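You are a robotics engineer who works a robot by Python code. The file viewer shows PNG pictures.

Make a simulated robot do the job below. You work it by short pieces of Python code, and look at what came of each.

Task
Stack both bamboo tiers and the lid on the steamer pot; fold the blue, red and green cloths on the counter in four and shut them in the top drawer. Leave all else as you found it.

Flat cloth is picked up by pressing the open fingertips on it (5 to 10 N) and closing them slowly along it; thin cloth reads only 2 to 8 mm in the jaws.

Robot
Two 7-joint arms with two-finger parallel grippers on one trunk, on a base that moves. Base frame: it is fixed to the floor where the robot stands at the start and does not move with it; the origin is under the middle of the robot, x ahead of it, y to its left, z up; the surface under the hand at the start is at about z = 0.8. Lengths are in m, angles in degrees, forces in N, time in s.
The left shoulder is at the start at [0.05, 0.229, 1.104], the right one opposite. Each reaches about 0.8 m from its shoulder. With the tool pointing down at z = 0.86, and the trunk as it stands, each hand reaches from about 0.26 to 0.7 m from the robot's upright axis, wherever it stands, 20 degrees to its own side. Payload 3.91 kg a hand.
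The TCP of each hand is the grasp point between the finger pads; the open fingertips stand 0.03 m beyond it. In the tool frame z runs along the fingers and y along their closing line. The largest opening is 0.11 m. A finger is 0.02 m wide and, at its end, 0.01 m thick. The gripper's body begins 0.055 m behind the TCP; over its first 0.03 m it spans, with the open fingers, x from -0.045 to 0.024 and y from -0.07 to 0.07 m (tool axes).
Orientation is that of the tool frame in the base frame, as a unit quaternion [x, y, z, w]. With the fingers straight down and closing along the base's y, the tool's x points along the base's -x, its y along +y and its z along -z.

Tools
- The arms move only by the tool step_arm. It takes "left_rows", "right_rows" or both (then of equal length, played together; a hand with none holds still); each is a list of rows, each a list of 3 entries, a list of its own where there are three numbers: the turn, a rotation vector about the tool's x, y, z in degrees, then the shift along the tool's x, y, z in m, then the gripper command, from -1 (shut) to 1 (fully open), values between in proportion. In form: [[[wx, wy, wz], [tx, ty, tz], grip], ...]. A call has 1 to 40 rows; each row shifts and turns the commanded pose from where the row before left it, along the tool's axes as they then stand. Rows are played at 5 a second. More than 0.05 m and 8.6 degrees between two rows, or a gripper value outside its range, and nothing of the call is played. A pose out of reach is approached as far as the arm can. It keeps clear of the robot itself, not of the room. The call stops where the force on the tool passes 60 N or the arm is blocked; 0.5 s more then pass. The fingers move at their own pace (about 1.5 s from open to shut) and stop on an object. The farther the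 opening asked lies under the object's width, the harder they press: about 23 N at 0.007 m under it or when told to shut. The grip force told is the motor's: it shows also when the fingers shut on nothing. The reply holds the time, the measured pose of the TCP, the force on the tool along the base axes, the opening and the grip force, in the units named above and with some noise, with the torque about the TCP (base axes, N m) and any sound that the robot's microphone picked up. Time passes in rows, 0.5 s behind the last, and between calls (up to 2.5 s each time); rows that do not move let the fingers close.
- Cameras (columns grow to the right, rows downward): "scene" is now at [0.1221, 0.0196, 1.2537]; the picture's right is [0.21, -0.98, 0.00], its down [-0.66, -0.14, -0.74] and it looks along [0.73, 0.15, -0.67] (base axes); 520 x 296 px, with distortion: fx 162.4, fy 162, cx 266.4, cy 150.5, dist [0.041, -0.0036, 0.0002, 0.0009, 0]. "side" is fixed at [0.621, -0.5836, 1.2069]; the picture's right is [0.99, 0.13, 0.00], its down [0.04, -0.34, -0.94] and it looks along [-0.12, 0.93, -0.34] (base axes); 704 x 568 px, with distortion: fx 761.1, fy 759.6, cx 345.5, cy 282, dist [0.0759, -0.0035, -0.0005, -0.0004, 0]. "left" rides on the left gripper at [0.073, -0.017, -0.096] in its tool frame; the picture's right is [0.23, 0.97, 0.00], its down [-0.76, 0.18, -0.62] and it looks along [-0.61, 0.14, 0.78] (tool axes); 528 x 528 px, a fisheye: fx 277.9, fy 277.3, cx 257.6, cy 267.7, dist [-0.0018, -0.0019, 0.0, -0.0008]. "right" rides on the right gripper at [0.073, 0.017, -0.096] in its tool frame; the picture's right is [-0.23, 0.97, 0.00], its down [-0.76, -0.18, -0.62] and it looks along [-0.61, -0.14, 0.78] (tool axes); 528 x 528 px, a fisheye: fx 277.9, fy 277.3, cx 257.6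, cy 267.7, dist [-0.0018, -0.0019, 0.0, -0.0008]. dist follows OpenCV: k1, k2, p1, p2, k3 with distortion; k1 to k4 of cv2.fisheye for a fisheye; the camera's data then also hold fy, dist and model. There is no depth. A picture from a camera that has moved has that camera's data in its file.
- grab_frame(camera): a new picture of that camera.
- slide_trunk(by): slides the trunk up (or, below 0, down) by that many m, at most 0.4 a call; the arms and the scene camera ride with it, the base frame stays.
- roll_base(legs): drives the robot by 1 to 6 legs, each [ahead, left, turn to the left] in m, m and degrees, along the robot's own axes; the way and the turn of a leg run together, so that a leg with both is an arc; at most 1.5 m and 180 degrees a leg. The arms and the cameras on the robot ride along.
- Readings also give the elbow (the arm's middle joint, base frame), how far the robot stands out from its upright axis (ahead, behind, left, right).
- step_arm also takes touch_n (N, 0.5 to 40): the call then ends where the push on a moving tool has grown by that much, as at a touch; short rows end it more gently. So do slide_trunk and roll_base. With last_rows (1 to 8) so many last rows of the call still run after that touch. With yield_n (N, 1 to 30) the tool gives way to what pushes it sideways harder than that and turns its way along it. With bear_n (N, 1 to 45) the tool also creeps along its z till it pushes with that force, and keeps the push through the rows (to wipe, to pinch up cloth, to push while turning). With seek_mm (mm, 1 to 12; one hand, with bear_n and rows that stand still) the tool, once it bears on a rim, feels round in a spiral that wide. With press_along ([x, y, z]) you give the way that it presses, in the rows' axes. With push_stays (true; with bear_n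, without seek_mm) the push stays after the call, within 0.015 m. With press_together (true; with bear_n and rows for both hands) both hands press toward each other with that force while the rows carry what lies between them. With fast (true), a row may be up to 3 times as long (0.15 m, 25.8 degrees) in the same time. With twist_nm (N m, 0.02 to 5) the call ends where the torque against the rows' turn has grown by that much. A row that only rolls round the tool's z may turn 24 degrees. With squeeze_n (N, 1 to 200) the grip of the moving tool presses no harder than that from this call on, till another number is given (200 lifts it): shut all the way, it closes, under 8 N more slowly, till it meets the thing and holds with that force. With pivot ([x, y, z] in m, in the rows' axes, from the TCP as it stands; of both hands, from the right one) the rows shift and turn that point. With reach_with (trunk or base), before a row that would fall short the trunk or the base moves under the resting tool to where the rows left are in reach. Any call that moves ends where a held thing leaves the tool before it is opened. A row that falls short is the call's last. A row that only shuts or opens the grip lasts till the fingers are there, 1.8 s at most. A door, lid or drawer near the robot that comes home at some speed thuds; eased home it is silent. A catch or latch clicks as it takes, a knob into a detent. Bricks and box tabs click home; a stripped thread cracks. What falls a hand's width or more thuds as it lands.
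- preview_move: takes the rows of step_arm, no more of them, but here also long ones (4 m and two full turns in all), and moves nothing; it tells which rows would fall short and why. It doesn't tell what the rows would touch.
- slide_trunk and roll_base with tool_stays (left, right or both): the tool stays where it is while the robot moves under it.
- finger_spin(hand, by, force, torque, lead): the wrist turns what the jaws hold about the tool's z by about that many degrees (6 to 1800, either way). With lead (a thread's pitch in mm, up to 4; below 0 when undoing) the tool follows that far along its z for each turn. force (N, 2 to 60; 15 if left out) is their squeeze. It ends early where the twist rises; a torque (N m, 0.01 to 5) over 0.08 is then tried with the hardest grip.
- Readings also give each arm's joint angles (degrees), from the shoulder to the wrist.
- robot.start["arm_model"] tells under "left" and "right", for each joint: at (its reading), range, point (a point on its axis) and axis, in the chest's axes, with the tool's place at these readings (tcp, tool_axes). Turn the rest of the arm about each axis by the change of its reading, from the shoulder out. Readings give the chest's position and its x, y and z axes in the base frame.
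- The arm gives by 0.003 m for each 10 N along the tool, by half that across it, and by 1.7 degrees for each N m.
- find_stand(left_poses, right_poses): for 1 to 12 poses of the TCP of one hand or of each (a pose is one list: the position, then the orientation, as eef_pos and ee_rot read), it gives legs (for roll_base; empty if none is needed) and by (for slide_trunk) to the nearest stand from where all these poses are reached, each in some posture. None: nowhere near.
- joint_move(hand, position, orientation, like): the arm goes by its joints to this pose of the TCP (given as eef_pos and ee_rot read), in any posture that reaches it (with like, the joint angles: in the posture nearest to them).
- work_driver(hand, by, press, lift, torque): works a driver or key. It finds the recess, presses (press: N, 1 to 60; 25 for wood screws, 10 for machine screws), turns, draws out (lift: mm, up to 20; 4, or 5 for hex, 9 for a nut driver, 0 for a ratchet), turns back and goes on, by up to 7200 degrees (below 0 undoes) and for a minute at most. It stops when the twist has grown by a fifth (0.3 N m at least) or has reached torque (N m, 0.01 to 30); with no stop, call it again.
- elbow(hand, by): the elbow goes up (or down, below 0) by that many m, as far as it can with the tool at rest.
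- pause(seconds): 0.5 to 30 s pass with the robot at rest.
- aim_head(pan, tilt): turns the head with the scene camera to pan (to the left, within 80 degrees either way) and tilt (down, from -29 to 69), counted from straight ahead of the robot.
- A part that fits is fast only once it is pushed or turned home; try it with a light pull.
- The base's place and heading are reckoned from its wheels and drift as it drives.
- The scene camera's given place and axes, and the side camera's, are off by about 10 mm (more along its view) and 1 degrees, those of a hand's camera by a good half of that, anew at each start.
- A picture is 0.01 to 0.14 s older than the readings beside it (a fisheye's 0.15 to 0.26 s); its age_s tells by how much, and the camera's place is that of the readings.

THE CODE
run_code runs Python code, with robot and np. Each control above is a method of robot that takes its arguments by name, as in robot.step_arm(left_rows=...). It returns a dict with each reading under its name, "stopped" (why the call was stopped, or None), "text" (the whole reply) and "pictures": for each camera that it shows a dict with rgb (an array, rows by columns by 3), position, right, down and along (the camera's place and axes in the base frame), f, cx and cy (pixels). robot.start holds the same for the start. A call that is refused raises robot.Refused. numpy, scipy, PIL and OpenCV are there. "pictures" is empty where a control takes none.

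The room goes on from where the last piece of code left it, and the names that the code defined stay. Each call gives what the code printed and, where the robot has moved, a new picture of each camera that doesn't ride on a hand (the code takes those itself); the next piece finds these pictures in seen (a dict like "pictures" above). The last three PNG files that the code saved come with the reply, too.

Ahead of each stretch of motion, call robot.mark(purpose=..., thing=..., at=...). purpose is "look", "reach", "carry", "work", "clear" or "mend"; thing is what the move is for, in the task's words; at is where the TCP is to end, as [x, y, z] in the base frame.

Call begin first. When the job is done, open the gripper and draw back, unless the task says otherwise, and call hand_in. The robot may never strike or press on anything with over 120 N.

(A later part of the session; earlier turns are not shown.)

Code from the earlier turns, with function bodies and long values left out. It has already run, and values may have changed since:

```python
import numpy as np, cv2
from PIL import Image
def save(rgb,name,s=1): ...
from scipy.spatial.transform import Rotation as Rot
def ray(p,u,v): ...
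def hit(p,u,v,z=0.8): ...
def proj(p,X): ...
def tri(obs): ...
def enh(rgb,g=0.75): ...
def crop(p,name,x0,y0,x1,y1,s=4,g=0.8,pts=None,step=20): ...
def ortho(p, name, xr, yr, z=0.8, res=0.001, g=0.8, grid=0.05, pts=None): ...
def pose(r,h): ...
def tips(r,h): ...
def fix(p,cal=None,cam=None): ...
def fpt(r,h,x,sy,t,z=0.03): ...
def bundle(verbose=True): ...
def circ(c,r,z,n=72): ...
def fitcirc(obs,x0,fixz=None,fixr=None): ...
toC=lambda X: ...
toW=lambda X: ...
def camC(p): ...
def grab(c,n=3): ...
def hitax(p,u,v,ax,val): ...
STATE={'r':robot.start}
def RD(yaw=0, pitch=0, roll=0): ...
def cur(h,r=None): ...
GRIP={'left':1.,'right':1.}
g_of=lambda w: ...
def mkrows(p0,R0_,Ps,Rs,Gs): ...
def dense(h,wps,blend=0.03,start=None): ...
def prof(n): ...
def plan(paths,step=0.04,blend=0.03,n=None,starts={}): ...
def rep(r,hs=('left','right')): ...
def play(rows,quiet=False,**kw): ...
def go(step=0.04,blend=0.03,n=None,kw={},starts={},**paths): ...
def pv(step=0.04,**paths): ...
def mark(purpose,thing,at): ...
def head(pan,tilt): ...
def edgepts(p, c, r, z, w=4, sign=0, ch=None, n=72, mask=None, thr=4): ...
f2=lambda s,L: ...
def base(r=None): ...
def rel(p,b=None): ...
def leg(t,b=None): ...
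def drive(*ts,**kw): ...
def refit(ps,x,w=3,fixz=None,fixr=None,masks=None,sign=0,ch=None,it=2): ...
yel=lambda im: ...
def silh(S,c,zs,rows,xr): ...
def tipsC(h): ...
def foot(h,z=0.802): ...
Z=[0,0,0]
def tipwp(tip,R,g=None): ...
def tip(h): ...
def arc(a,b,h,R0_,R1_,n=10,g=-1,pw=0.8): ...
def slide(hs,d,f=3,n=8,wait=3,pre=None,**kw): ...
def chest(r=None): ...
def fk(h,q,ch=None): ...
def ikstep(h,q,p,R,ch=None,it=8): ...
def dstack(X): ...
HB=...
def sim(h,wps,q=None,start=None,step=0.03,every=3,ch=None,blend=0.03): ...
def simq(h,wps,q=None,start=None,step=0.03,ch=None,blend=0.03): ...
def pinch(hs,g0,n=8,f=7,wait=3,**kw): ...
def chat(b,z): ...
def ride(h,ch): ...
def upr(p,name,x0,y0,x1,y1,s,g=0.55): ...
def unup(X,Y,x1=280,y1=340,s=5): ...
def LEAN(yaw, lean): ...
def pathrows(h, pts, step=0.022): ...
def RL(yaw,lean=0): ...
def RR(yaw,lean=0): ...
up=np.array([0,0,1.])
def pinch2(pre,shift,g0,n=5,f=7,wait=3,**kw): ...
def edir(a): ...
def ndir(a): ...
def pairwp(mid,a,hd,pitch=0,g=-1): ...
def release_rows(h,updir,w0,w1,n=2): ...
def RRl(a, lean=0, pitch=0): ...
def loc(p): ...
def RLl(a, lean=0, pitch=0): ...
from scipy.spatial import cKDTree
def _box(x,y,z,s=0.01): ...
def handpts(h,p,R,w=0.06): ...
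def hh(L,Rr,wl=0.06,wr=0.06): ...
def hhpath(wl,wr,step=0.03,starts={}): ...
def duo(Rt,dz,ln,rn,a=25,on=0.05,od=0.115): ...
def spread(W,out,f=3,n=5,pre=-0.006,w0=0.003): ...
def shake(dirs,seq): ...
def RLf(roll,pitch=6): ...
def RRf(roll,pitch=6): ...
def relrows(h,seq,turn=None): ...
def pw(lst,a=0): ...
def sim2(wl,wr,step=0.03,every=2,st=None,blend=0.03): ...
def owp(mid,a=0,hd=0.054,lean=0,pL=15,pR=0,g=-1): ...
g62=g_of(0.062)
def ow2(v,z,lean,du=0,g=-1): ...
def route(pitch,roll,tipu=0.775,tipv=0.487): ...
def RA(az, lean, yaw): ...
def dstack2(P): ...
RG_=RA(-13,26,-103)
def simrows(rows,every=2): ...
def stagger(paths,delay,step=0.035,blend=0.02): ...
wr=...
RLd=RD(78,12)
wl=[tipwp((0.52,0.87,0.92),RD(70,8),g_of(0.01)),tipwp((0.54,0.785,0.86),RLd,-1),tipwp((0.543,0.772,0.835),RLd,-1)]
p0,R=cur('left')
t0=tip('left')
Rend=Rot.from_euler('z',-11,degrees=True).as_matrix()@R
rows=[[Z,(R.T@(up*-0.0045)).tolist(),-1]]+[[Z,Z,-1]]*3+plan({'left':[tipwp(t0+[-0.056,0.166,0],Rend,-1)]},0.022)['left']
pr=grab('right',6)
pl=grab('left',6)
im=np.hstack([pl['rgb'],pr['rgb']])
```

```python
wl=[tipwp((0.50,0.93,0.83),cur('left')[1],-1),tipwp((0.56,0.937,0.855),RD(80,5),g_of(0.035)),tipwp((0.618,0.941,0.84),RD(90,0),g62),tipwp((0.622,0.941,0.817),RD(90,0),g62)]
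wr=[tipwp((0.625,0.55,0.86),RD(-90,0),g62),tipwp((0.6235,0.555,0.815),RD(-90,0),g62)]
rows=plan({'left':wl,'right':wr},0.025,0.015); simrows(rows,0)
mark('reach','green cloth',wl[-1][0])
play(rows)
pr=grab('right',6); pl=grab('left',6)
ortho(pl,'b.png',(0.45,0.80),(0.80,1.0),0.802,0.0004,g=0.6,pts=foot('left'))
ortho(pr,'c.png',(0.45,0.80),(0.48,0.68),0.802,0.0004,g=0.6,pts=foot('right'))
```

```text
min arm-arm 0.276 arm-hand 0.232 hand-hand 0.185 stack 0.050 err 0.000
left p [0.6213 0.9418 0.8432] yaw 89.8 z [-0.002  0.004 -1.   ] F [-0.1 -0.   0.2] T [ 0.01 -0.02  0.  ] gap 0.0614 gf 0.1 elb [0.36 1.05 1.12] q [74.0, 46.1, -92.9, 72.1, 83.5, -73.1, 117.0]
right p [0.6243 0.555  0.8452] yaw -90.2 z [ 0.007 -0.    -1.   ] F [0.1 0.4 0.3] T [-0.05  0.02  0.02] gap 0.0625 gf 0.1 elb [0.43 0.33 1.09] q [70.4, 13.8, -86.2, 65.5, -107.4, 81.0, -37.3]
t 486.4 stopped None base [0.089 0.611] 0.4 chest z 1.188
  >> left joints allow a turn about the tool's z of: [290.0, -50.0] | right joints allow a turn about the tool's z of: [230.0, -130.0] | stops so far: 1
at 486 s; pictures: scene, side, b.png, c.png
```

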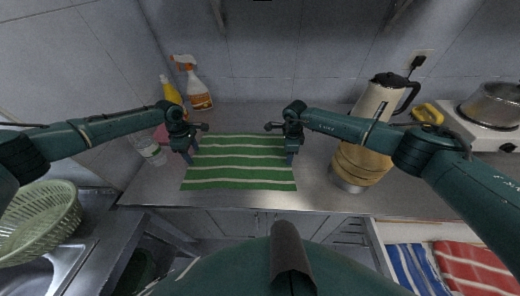

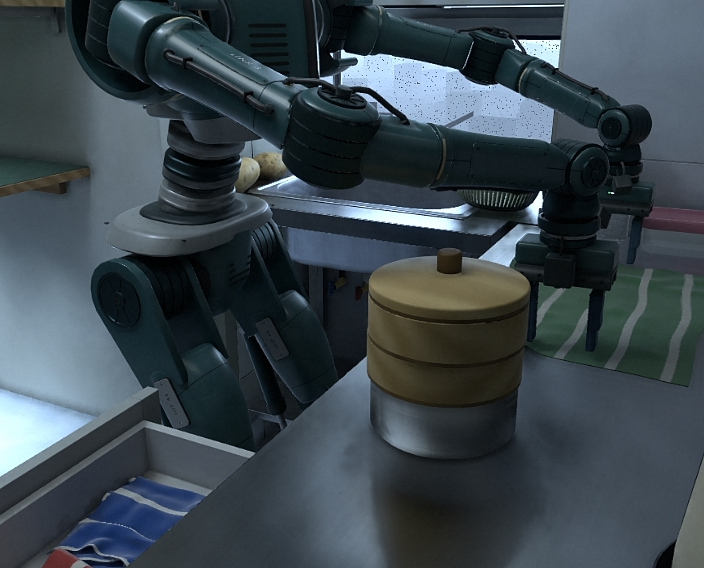

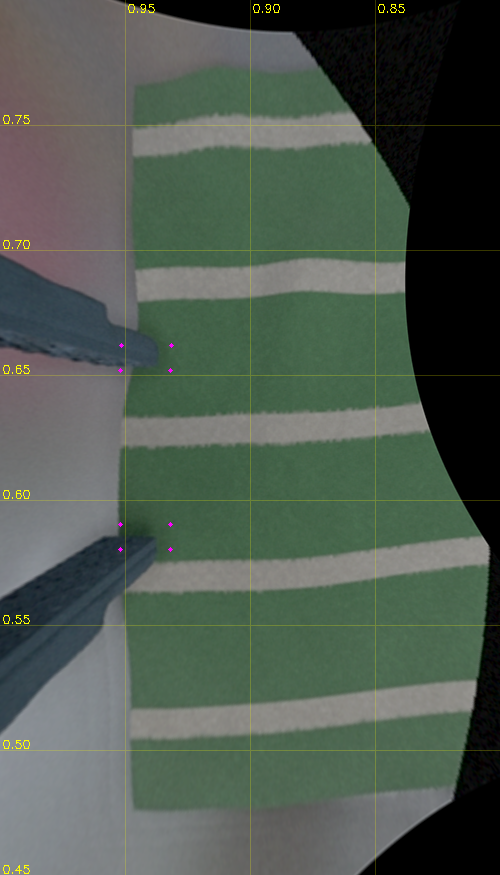

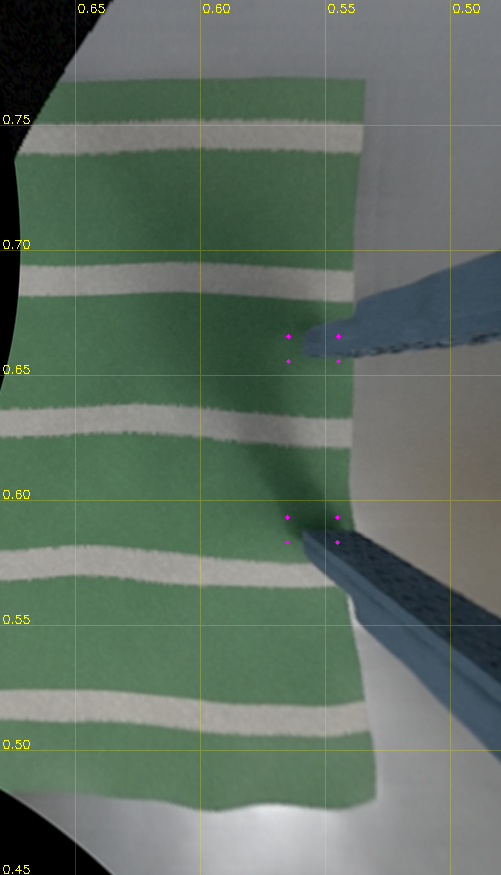

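```python
mark('work','green cloth',(0.622,0.935,0.833))
r=pinch2({'left':[0.0003,-0.0075,-0.0075],'right':[-0.001,0,-0.011]},{},0.062,n=5)
print(tip('left'),tip('right'))
pr=grab('right',3); pl=grab('left',3)
im=np.hstack([pl['rgb'],pr['rgb']]); Image.fromarray(im.astype(np.uint8)).resize((1584,792)).save('a.png')
```

```text
left p [0.6218 0.9339 0.8347] yaw 90.0 z [ 0.002 -0.004 -1.   ] F [-0.3  0.3  9.1] T [0.07 0.01 0.  ] gap 0.0037 gf 3.1 elb [0.36 1.05 1.12] q [72.7, 44.9, -92.3, 71.3, 82.9, -72.2, 117.6]
right p [0.6234 0.5555 0.8326] yaw -90.0 z [ 0.006  0.005 -1.   ] F [0.7 0.8 5.2] T [-0.05  0.06  0.02] gap 0.0044 gf 3.1 elb [0.43 0.34 1.08] q [69.3, 13.2, -86.6, 63.9, -107.6, 79.6, -38.3]
t 495.1 stopped None base [0.089 0.611] 0.4 chest z 1.1879
  >> left joints allow a turn about the tool's z of: [290.0, -50.0] | right joints allow a turn about the tool's z of: [230.0, -130.0] | stops so far: 1
[0.62182801 0.93378418 0.8047003 ] [0.62354108 0.55568843 0.80260102]
at 495 s; pictures: scene, side, a.png
```

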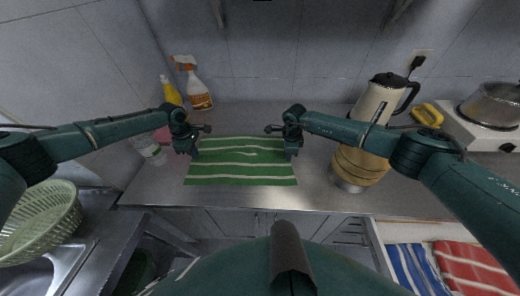

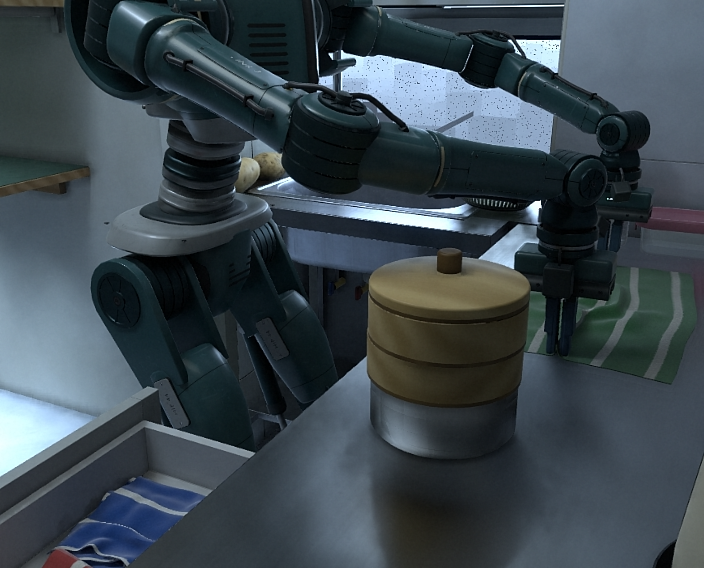

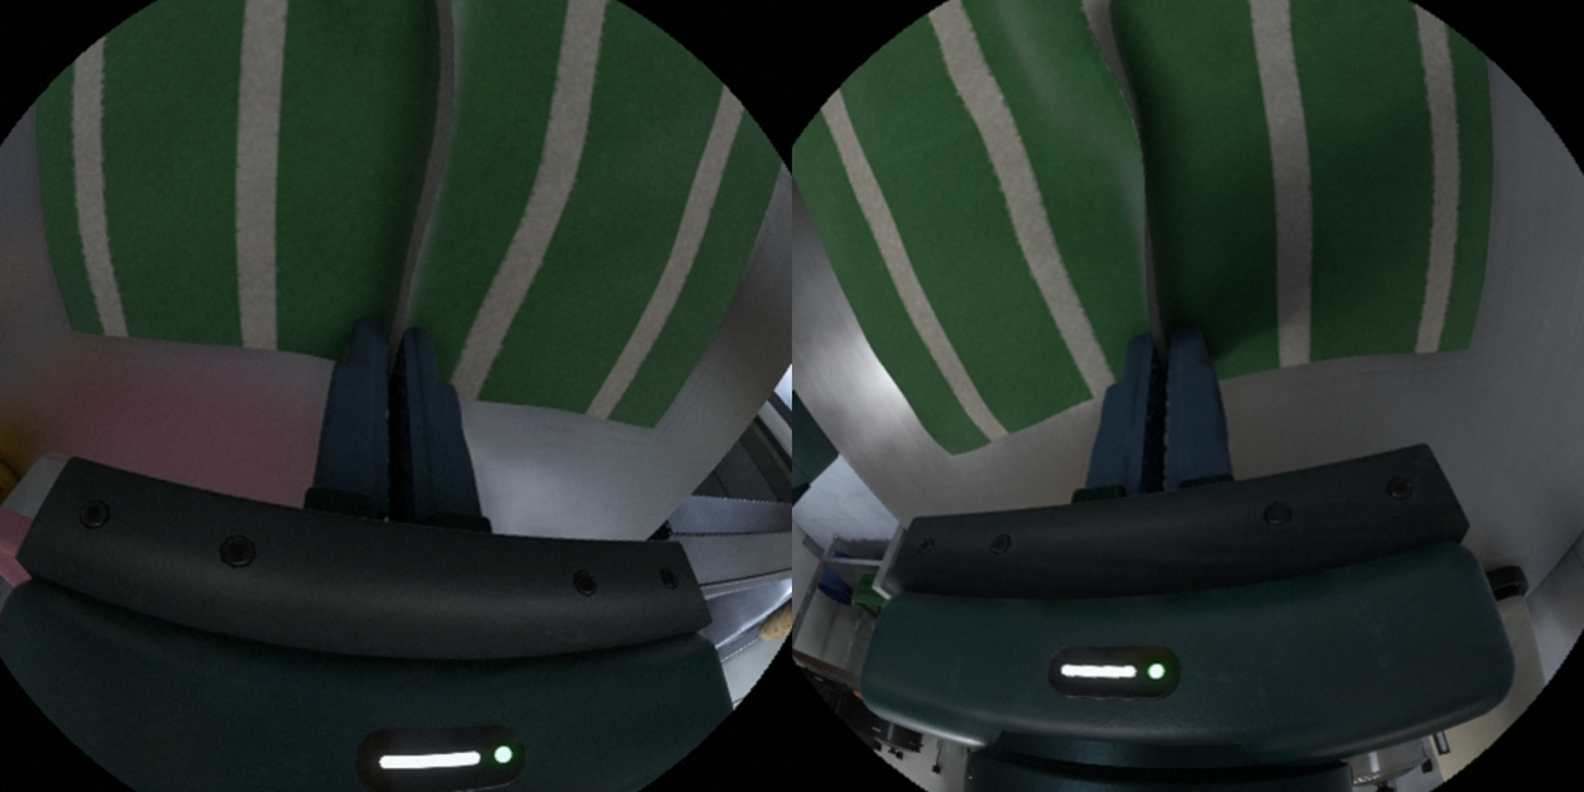

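```python
L,Rr=pw([((0.6225,0.7447,0.87),0.1905,0),((0.6225,0.7447,0.945),0.1915,0),((0.625,0.722,0.952),0.1915,2)])
mark('work','green cloth',L[-1][0])
go(left=L,right=Rr,step=0.022,blend=0.012)
ps=grab('scene',8); pd=grab('side',4); pl=grab('left',4); pr=grab('right',4)
crop(ps,'a.png',160,100,320,190,7)
im=np.hstack([pl['rgb'],pr['rgb']]); Image.fromarray(im.astype(np.uint8)).resize((1584,792)).save('b.png')
crop(pd,'c.png',520,160,680,390,4,g=0.6)
```

```text
left p [0.6239 0.9138 0.9777] yaw 89.9 z [ 0.031  0.003 -1.   ] F [-0.  -0.2  0.1] T [ 0.02  0.02 -0.01] gap 0.0026 gf 22.8 elb [0.36 1.06 1.17] q [85.8, 48.5, -87.4, 82.4, 86.3, -87.7, 123.7]
right p [0.6241 0.5311 0.9789] yaw -90.2 z [ 0.027 -0.004 -1.   ] F [-0.1  0.7 -0.2] T [-0.09  0.02  0.03] gap 0.0026 gf 23.2 elb [0.43 0.3  1.15] q [81.8, 20.6, -80.8, 77.0, -100.3, 93.7, -34.4]
t 497.7 stopped None base [0.089 0.611] 0.4 chest z 1.1882
  >> left joints allow a turn about the tool's z of: [290.0, -50.0] | right joints allow a turn about the tool's z of: [210.0, -130.0] | stops so far: 1
at 499 s; pictures: scene, side, a.png, b.png, c.png
```

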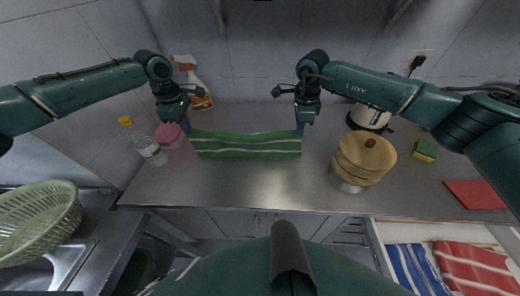

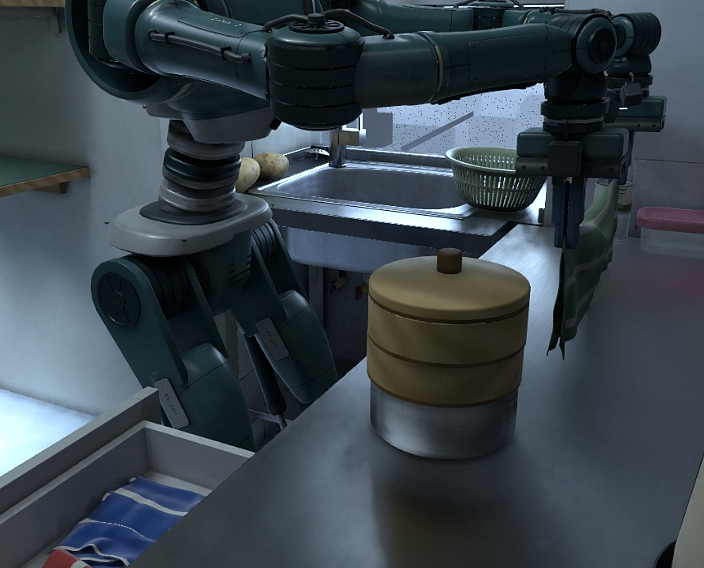

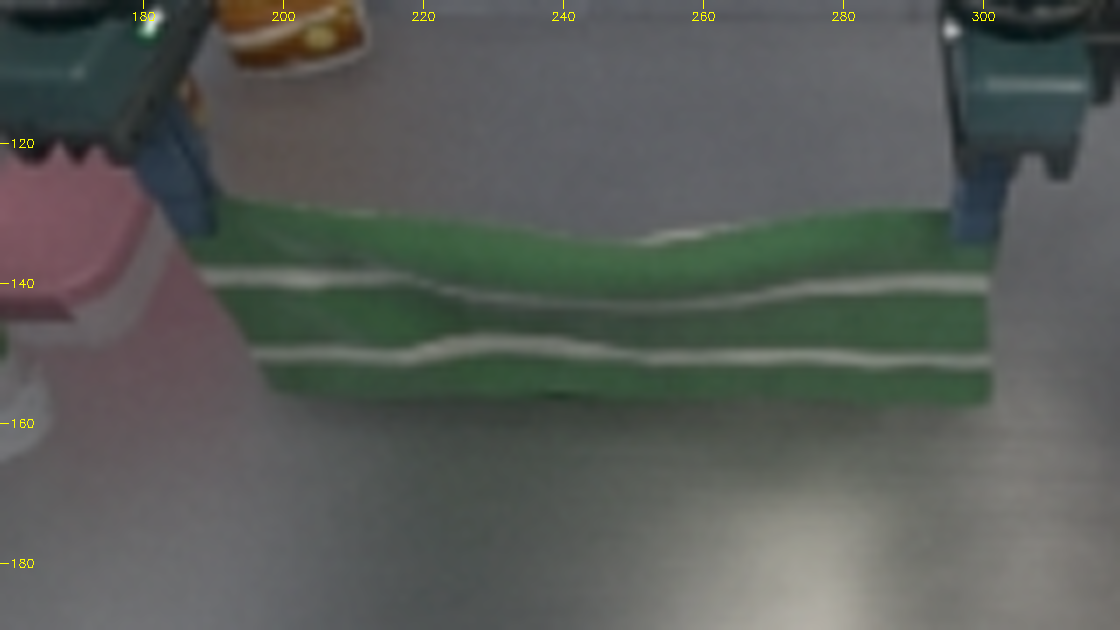

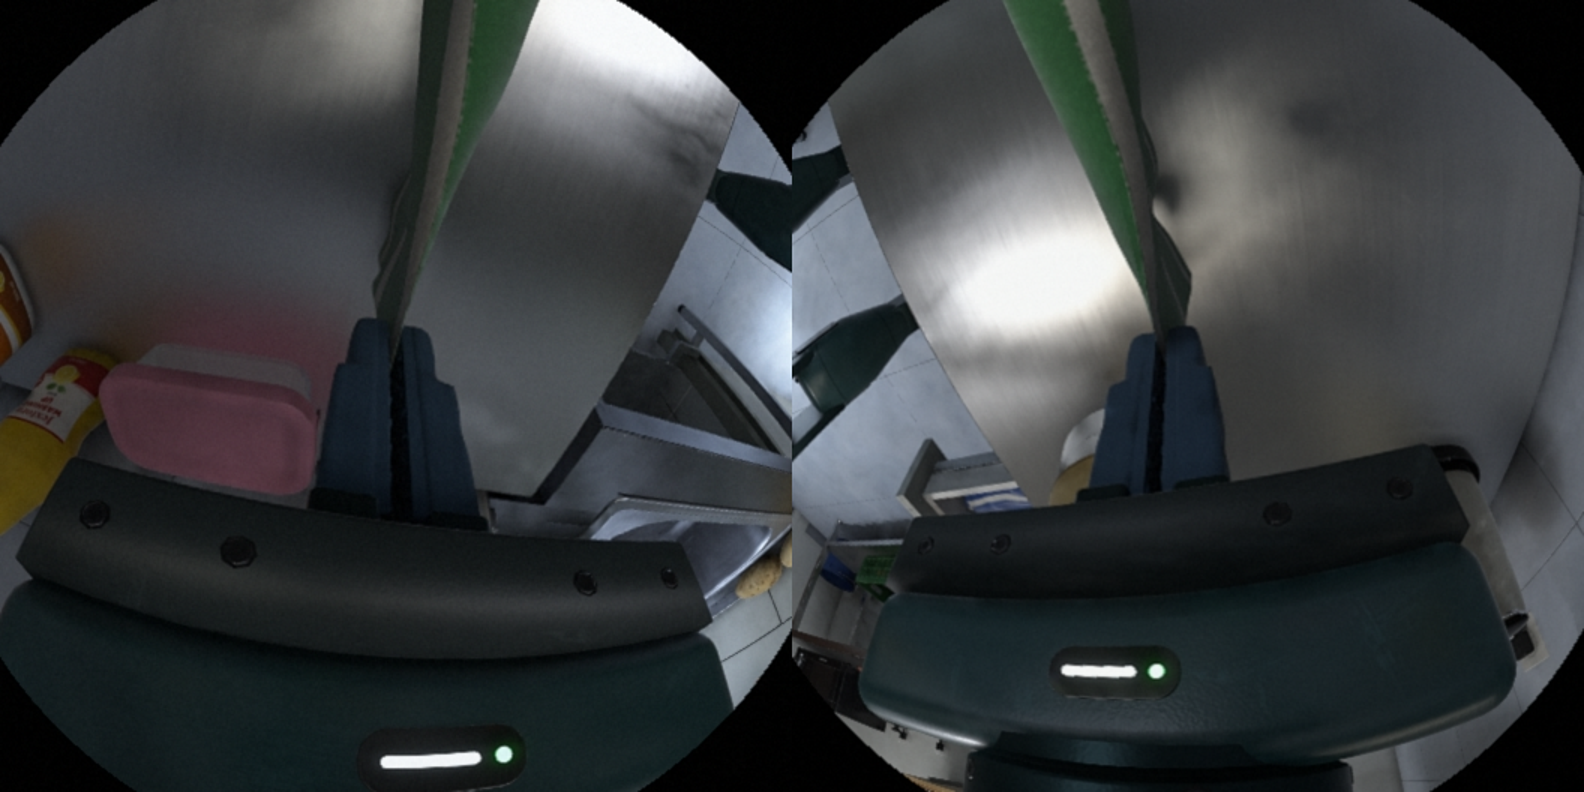

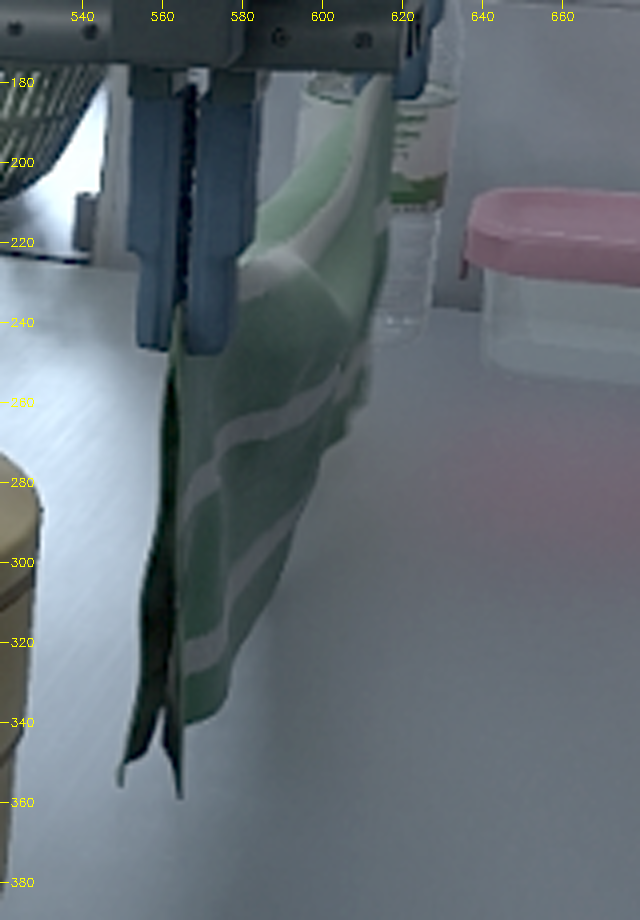

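```python
hd=0.194; vm=0.722
L,Rr=pw([((0.621,vm,0.945),hd,3),((0.593,vm,0.921),hd,7),((0.553,vm,0.893),hd,16),((0.508,vm,0.848),hd,28),((0.471,vm,0.815),hd,36)])
rows=plan({'left':L,'right':Rr},0.022,0.02); simrows(rows,4)
print(robot.preview_move(left_rows=rows['left'],right_rows=rows['right'])['text'])
```

```text
1 L [0.619 0.915 0.974] [ 85  50 -87  85  85 -86 125] R [0.619 0.53  0.975] [  81   22  -81   80 -101   93  -33] aa 0.274 ah 0.233 hh 0.184 stack 0.098 err 0.000
5 L [0.56  0.916 0.932] [ 79  63 -90 108  73 -73 137] R [0.561 0.528 0.932] [  76   30  -86  103 -115   86  -17] aa 0.278 ah 0.236 hh 0.188 stack 0.063 err 0.000
9 L [0.499 0.916 0.879] [ 68  74 -96 125  43 -59 156] R [0.499 0.528 0.879] [  68   34  -95  120 -141   84    1] aa 0.278 ah 0.236 hh 0.188 stack 0.072 err 0.000
13 L [0.453 0.916 0.839] [ 43  78 -87 131  13 -54 172] R [0.453 0.528 0.839] [  61   33 -105  126 -164   88   12] aa 0.278 ah 0.237 hh 0.188 stack 0.077 err 0.000
min arm-arm 0.274 arm-hand 0.233 hand-hand 0.184 stack 0.060 err 0.000
every row is in reach
at 499 s; pictures: scene, side
```

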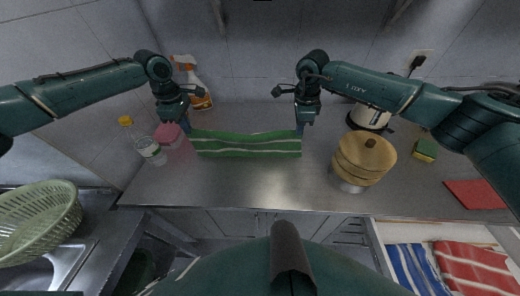

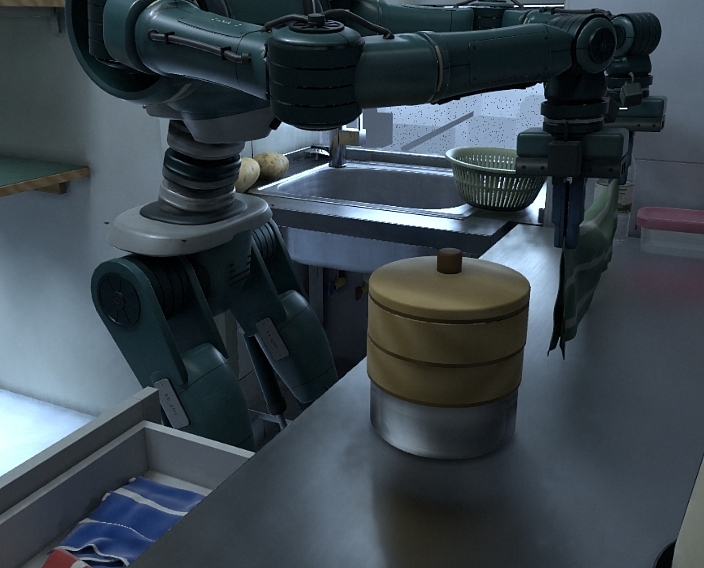

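```python
L,Rr=pw([((0.621,vm,0.945),hd,3),((0.593,vm,0.921),hd,7),((0.553,vm,0.893),hd,13),((0.508,vm,0.848),hd,20),((0.470,vm,0.814),hd,26)])
mark('work','green cloth',L[-1][0])
go(left=L,right=Rr,step=0.022,blend=0.02)
ps=grab('scene',8); pl=grab('left',4); pr=grab('right',4)
im=np.hstack([pl['rgb'],pr['rgb']]); Image.fromarray(im.astype(np.uint8)).resize((1584,792)).save('a.png')
crop(ps,'b.png',140,120,340,230,5)
```

```text
left p [0.4568 0.9158 0.84  ] yaw 90.2 z [ 0.433  0.002 -0.902] F [-0.1 -0.1  0.3] T [-0.    0.04 -0.03] gap 0.0026 gf 22.9 elb [0.22 1.14 1.14] q [62.0, 75.6, -99.7, 128.0, 33.2, -55.9, 162.6]
right p [0.4573 0.5275 0.8397] yaw -90.0 z [ 0.438 -0.001 -0.899] F [0.6 1.1 0.3] T [-0.09  0.1  -0.04] gap 0.0026 gf 23.2 elb [0.37 0.23 1.06] q [61.7, 33.8, -99.1, 123.0, -149.6, 85.2, 6.0]
t 502.1 stopped None base [0.089 0.611] 0.4 chest z 1.188
  >> left joints allow a turn about the tool's z of: [350.0, -10.0] | right joints allow a turn about the tool's z of: [190.0, -220.0] | stops so far: 1
at 502 s; pictures: scene, side, a.png, b.png
```

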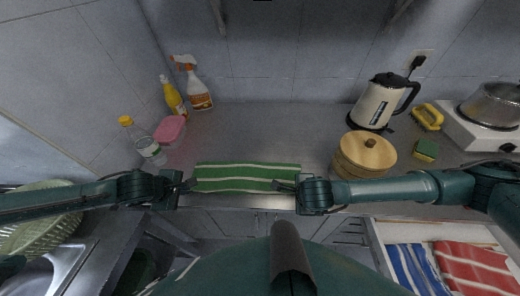

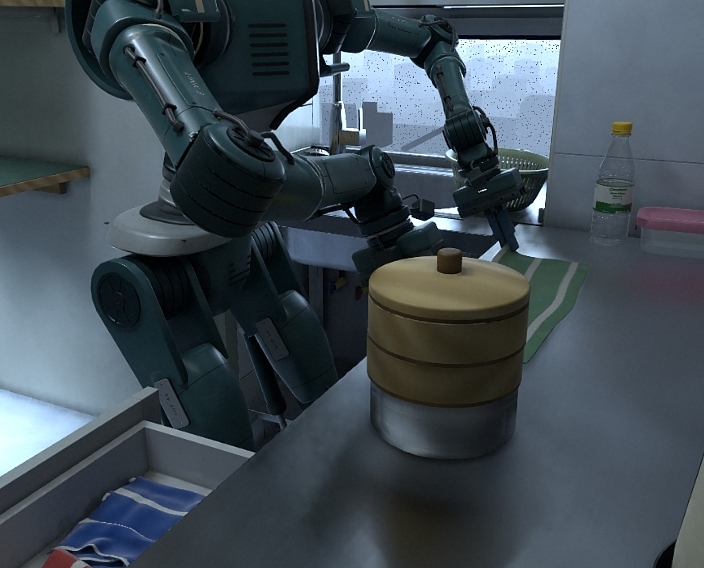

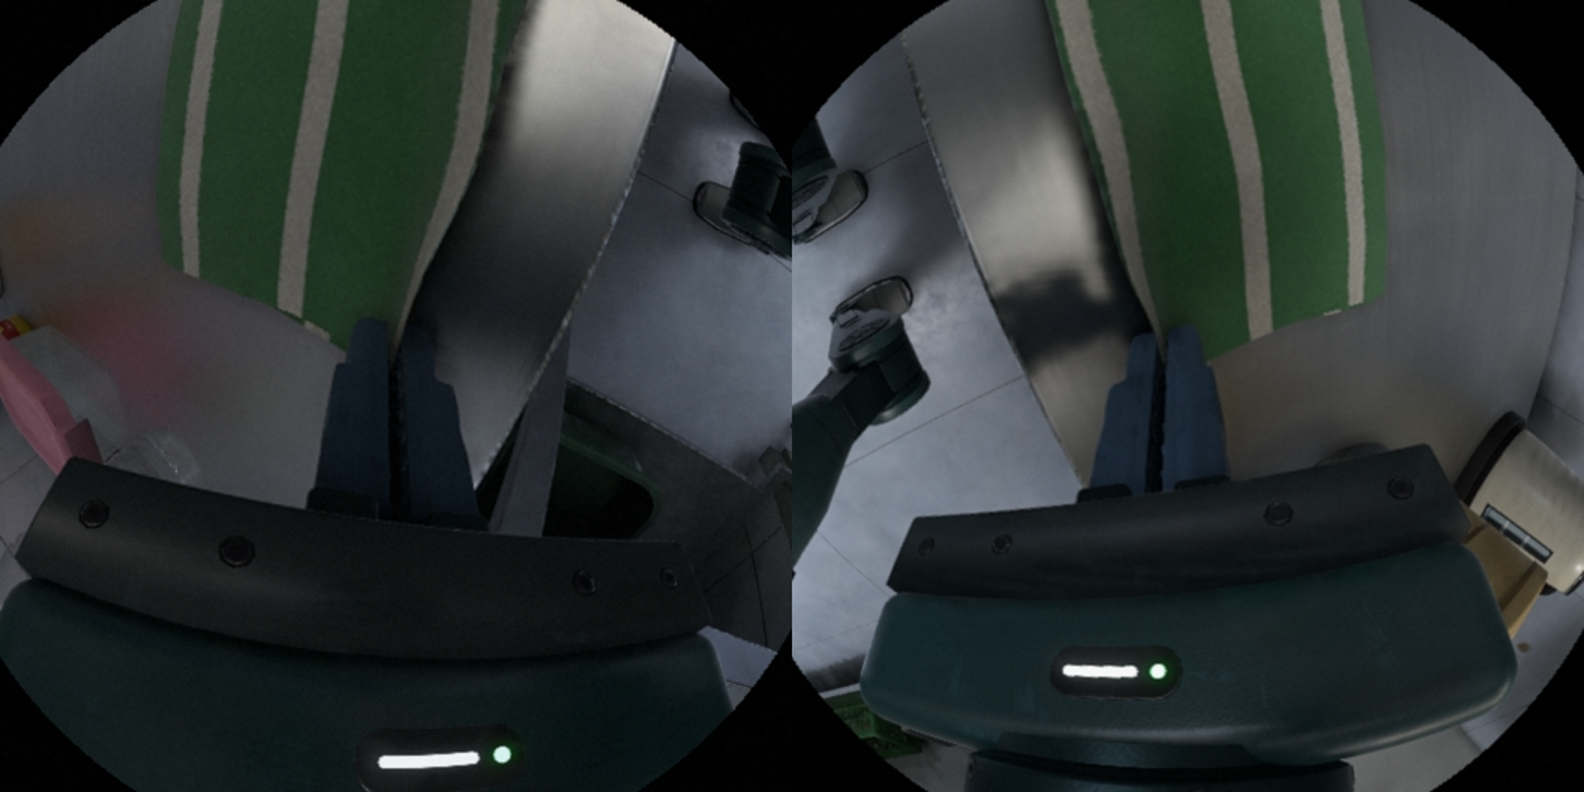

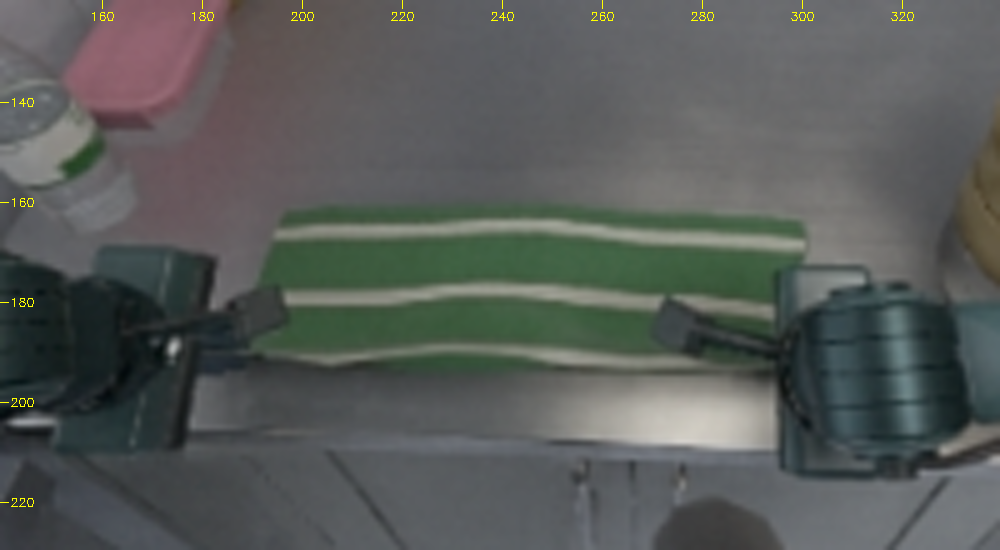

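```python
rep(STATE['r']); print(GRIP)
pl=grab('left',6); pr=grab('right',6); ps=grab('scene',8)
ortho(pl,'a.png',(0.40,0.66),(0.74,1.0),0.803,0.0004,g=0.6); ortho(pr,'b.png',(0.40,0.66),(0.46,0.72),0.803,0.0004,g=0.6)
ortho(ps,'c.png',(0.40,0.66),(0.46,1.0),0.803,0.0006,g=0.7);
```

```text
left p [0.4568 0.9158 0.84  ] yaw 90.2 z [ 0.433  0.002 -0.902] F [-0.1 -0.1  0.3] T [-0.    0.04 -0.03] gap 0.0026 gf 22.9 elb [0.22 1.14 1.14] q [62.0, 75.6, -99.7, 128.0, 33.2, -55.9, 162.6]
right p [0.4573 0.5275 0.8397] yaw -90.0 z [ 0.438 -0.001 -0.899] F [0.6 1.1 0.3] T [-0.09  0.1  -0.04] gap 0.0026 gf 23.2 elb [0.37 0.23 1.06] q [61.7, 33.8, -99.1, 123.0, -149.6, 85.2, 6.0]
t 502.1 stopped None base [0.089 0.611] 0.4 chest z 1.188
  >> left joints allow a turn about the tool's z of: [350.0, -10.0] | right joints allow a turn about the tool's z of: [190.0, -220.0] | stops so far: 1
{'left': -1.0, 'right': -1.0}
at 502 s; pictures: a.png, b.png, c.png
```

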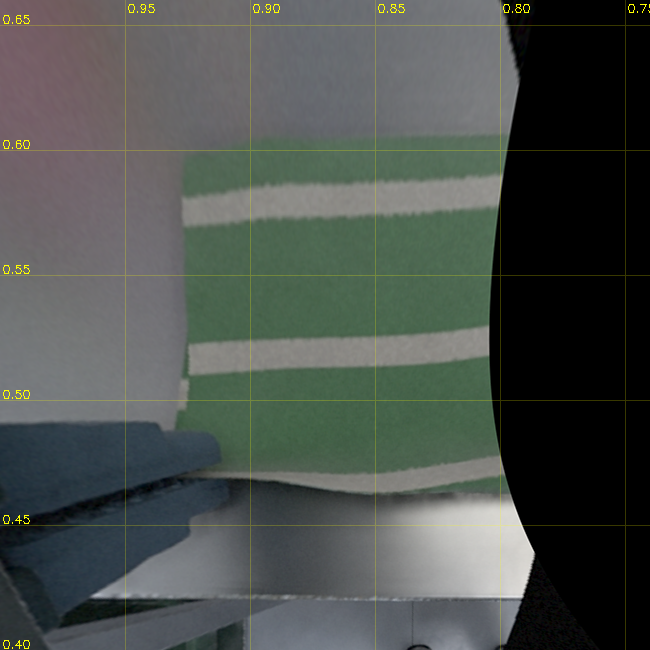

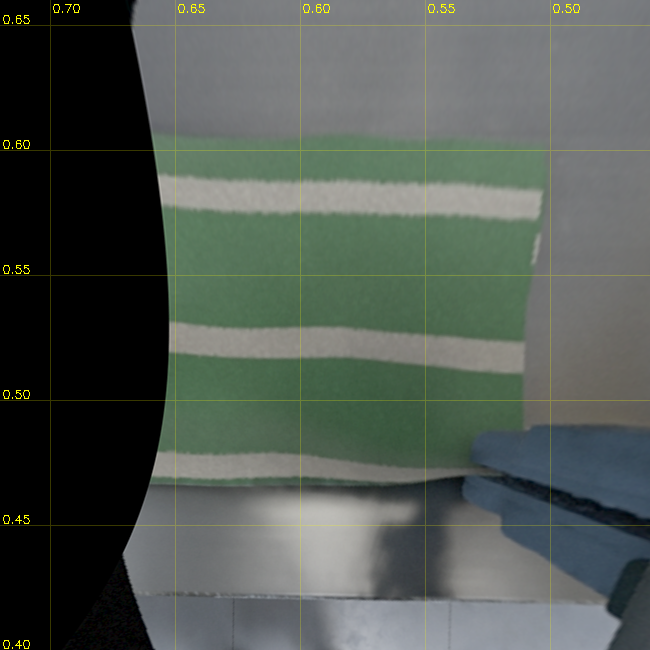

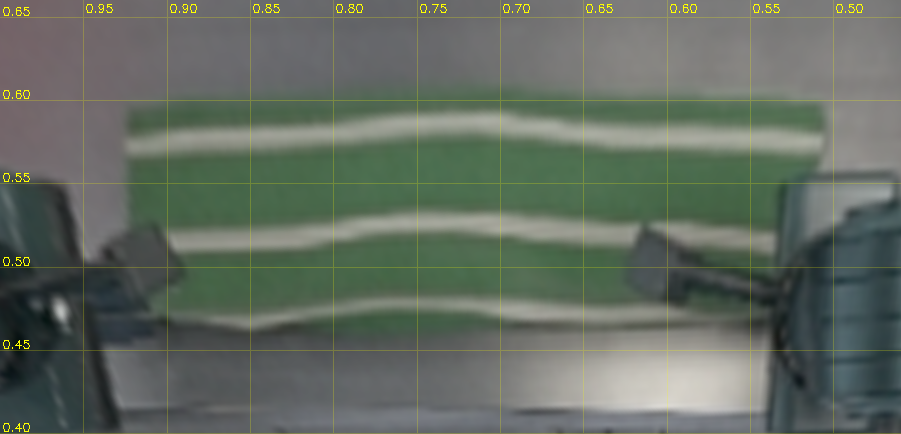

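```python
rows={};starts={}
for h in ('left','right'):
    rr,sh=release_rows(h,up,0.003,0.025); rows[h]=rr; p,R=cur(h); starts[h]=(p+sh,R)
g25_=g_of(0.025)
TL=np.array([0.483,0.719,0.0]); TR=np.array([0.583,0.716,0.0]); RL_=RLl(0,0,19); RR_=RRl(0,0,0)
wl=[tipwp((0.442,0.916,0.822),RD(90,22),g25_),tipwp((0.445,0.905,0.862),RD(78,16),g_of(0.035)),tipwp((0.462,0.84,0.885),RLl(15,0,19),g62),tipwp(TL+[-0.010,0.02,0.858],RL_,g62),tipwp(TL+[0,0,0.822],RL_,g62)]
wr=[tipwp((0.442,0.528,0.822),RD(-90,22),g25_),tipwp((0.455,0.532,0.865),RD(-98,14),g_of(0.035)),tipwp((0.58,0.59,0.89),RRl(20,0,0),g62),tipwp(TR+[0.006,-0.02,0.858],RR_,g62),tipwp(TR+[0,0,0.819],RR_,g62)]
r2=plan({'left':wl,'right':wr},0.032,0.02,starts=starts)
rowsG={h:rows[h]+r2[h] for h in rows}
simrows(rowsG,2)
print(len(rowsG['left']),robot.preview_move(left_rows=rowsG['left'],right_rows=rowsG['right'])['text'])
```

```text
1 L [0.462 0.916 0.842] [ 63  75 -99 127  34 -56 162] R [0.462 0.527 0.842] [  62   34  -99  122 -149   85    5] aa 0.278 ah 0.236 hh 0.188 stack 0.072 err 0.000
3 L [0.457 0.916 0.846] [ 63  76 -99 128  36 -57 161] R [0.457 0.528 0.846] [  62   34  -98  123 -147   86    5] aa 0.278 ah 0.236 hh 0.188 stack 0.074 err 0.000
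5 L [0.433 0.912 0.864] [ 66  79 -99 133  44 -61 154] R [0.437 0.53  0.867] [  63   34  -94  126 -138   90    7] aa 0.273 ah 0.230 hh 0.181 stack 0.083 err 0.000
7 L [0.437 0.903 0.891] [ 71  77 -97 133  54 -68 140] R [0.456 0.536 0.896] [  66   32  -87  122 -126   92   10] aa 0.256 ah 0.209 hh 0.164 stack 0.077 err 0.000
9 L [0.44  0.891 0.895] [ 73  74 -97 134  54 -71 132] R [0.479 0.546 0.9  ] [  66   29  -84  115 -122   94   17] aa 0.232 ah 0.189 hh 0.169 stack 0.074 err 0.000
11 L [0.443 0.88  0.899] [ 74  71 -98 134  54 -73 124] R [0.502 0.556 0.905] [  66   26  -81  108 -120   95   23] aa 0.212 ah 0.186 hh 0.165 stack 0.069 err 0.000
13 L [0.445 0.868 0.903] [ 76  68 -99 134  53 -76 116] R [0.524 0.566 0.909] [  66   22  -78  101 -117   97   28] aa 0.198 ah 0.185 hh 0.164 stack 0.062 err 0.000
15 L [0.448 0.856 0.907] [ 77  65 -99 135  53 -78 108] R [0.547 0.576 0.914] [  67   19  -76   93 -116   97   34] aa 0.190 ah 0.178 hh 0.152 stack 0.057 err 0.000
17 L [0.451 0.845 0.911] [  79   62 -100  135   53  -80  100] R [0.57  0.586 0.918] [  67   15  -73   84 -114   98   40] aa 0.187 ah 0.169 hh 0.146 stack 0.055 err 0.000
19 L [0.455 0.816 0.908] [  79   56 -102  133   52  -81   95] R [0.583 0.622 0.91 ] [  67    7  -73   74 -116   97   48] aa 0.148 ah 0.119 hh 0.079 stack 0.053 err 0.000
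21 L [0.461 0.757 0.891] [  77   44 -102  129   50  -80   94] R [0.588 0.68  0.893] [  67   -4  -73   61 -119   94   58] aa 0.086 ah 0.068 hh 0.053 stack 0.068 err 0.000
23 L [0.471 0.724 0.859] [  74   37 -104  122   47  -78   93] R [0.584 0.711 0.858] [  65  -11  -75   51 -121   89   59] aa 0.040 ah 0.037 hh 0.044 stack 0.084 err 0.000
24 L [0.473 0.719 0.85 ] [  73   35 -104  120   46  -77   94] R [0.583 0.716 0.849] [  64  -12  -76   49 -122   87   58] aa 0.031 ah 0.033 hh 0.040 stack 0.087 err 0.000
min arm-arm 0.031 arm-hand 0.033 hand-hand 0.040 stack 0.053 err 0.000
24 every row is in reach
at 502 s; pictures: scene, side
```

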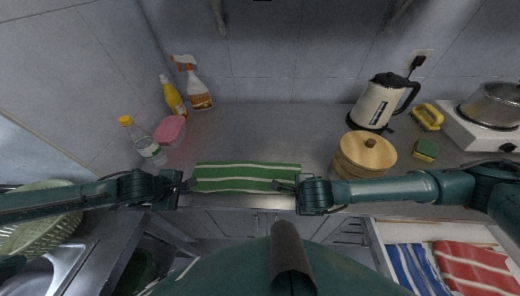

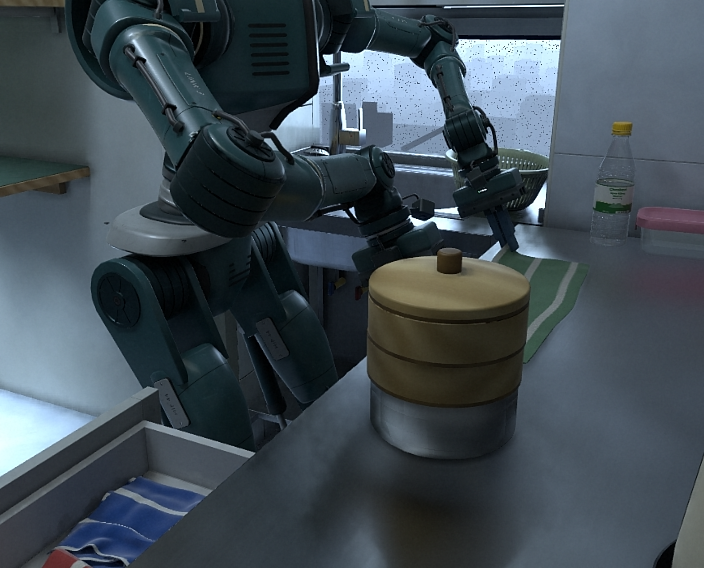

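```python
mark('reach','green cloth',wr[-1][0])
play(rowsG)
ps=grab('scene',6); pl=grab('left',6); pr=grab('right',6)
im=np.hstack([pl['rgb'],pr['rgb']]); Image.fromarray(im.astype(np.uint8)).resize((1584,792)).save('a.png')
A=ortho(pl,'b.png',(0.40,0.66),(0.48,0.96),0.803,0.0004,g=0.65,pts=foot('left')); B=ortho(pr,'c.png',(0.40,0.66),(0.48,0.96),0.803,0.0004,g=0.65,pts=foot('right'))
```

```text
left p [0.4729 0.7189 0.8502] yaw 0.1 z [ 0.328  0.001 -0.945] F [-0.6  0.1  0.2] T [-0.02 -0.05 -0.02] gap 0.0618 gf 0.0 elb [0.39 1.01 1.11] q [73.7, 35.5, -104.8, 120.4, 45.8, -77.2, 94.1]
right p [0.5826 0.7164 0.8493] yaw -179.9 z [ 0.007 -0.003 -1.   ] F [0.  0.5 0.1] T [-0.08  0.01  0.01] gap 0.0603 gf 0.0 elb [0.41 0.47 1.06] q [64.6, -12.0, -75.9, 49.1, -121.7, 87.5, 58.6]
t 507.3 stopped None base [0.089 0.611] 0.4 chest z 1.1862
  >> left joints allow a turn about the tool's z of: [290.0, -150.0] | right joints allow a turn about the tool's z of: [120.0, -230.0] | stops so far: 1
at 507 s; pictures: scene, side, a.png, b.png, c.png
```

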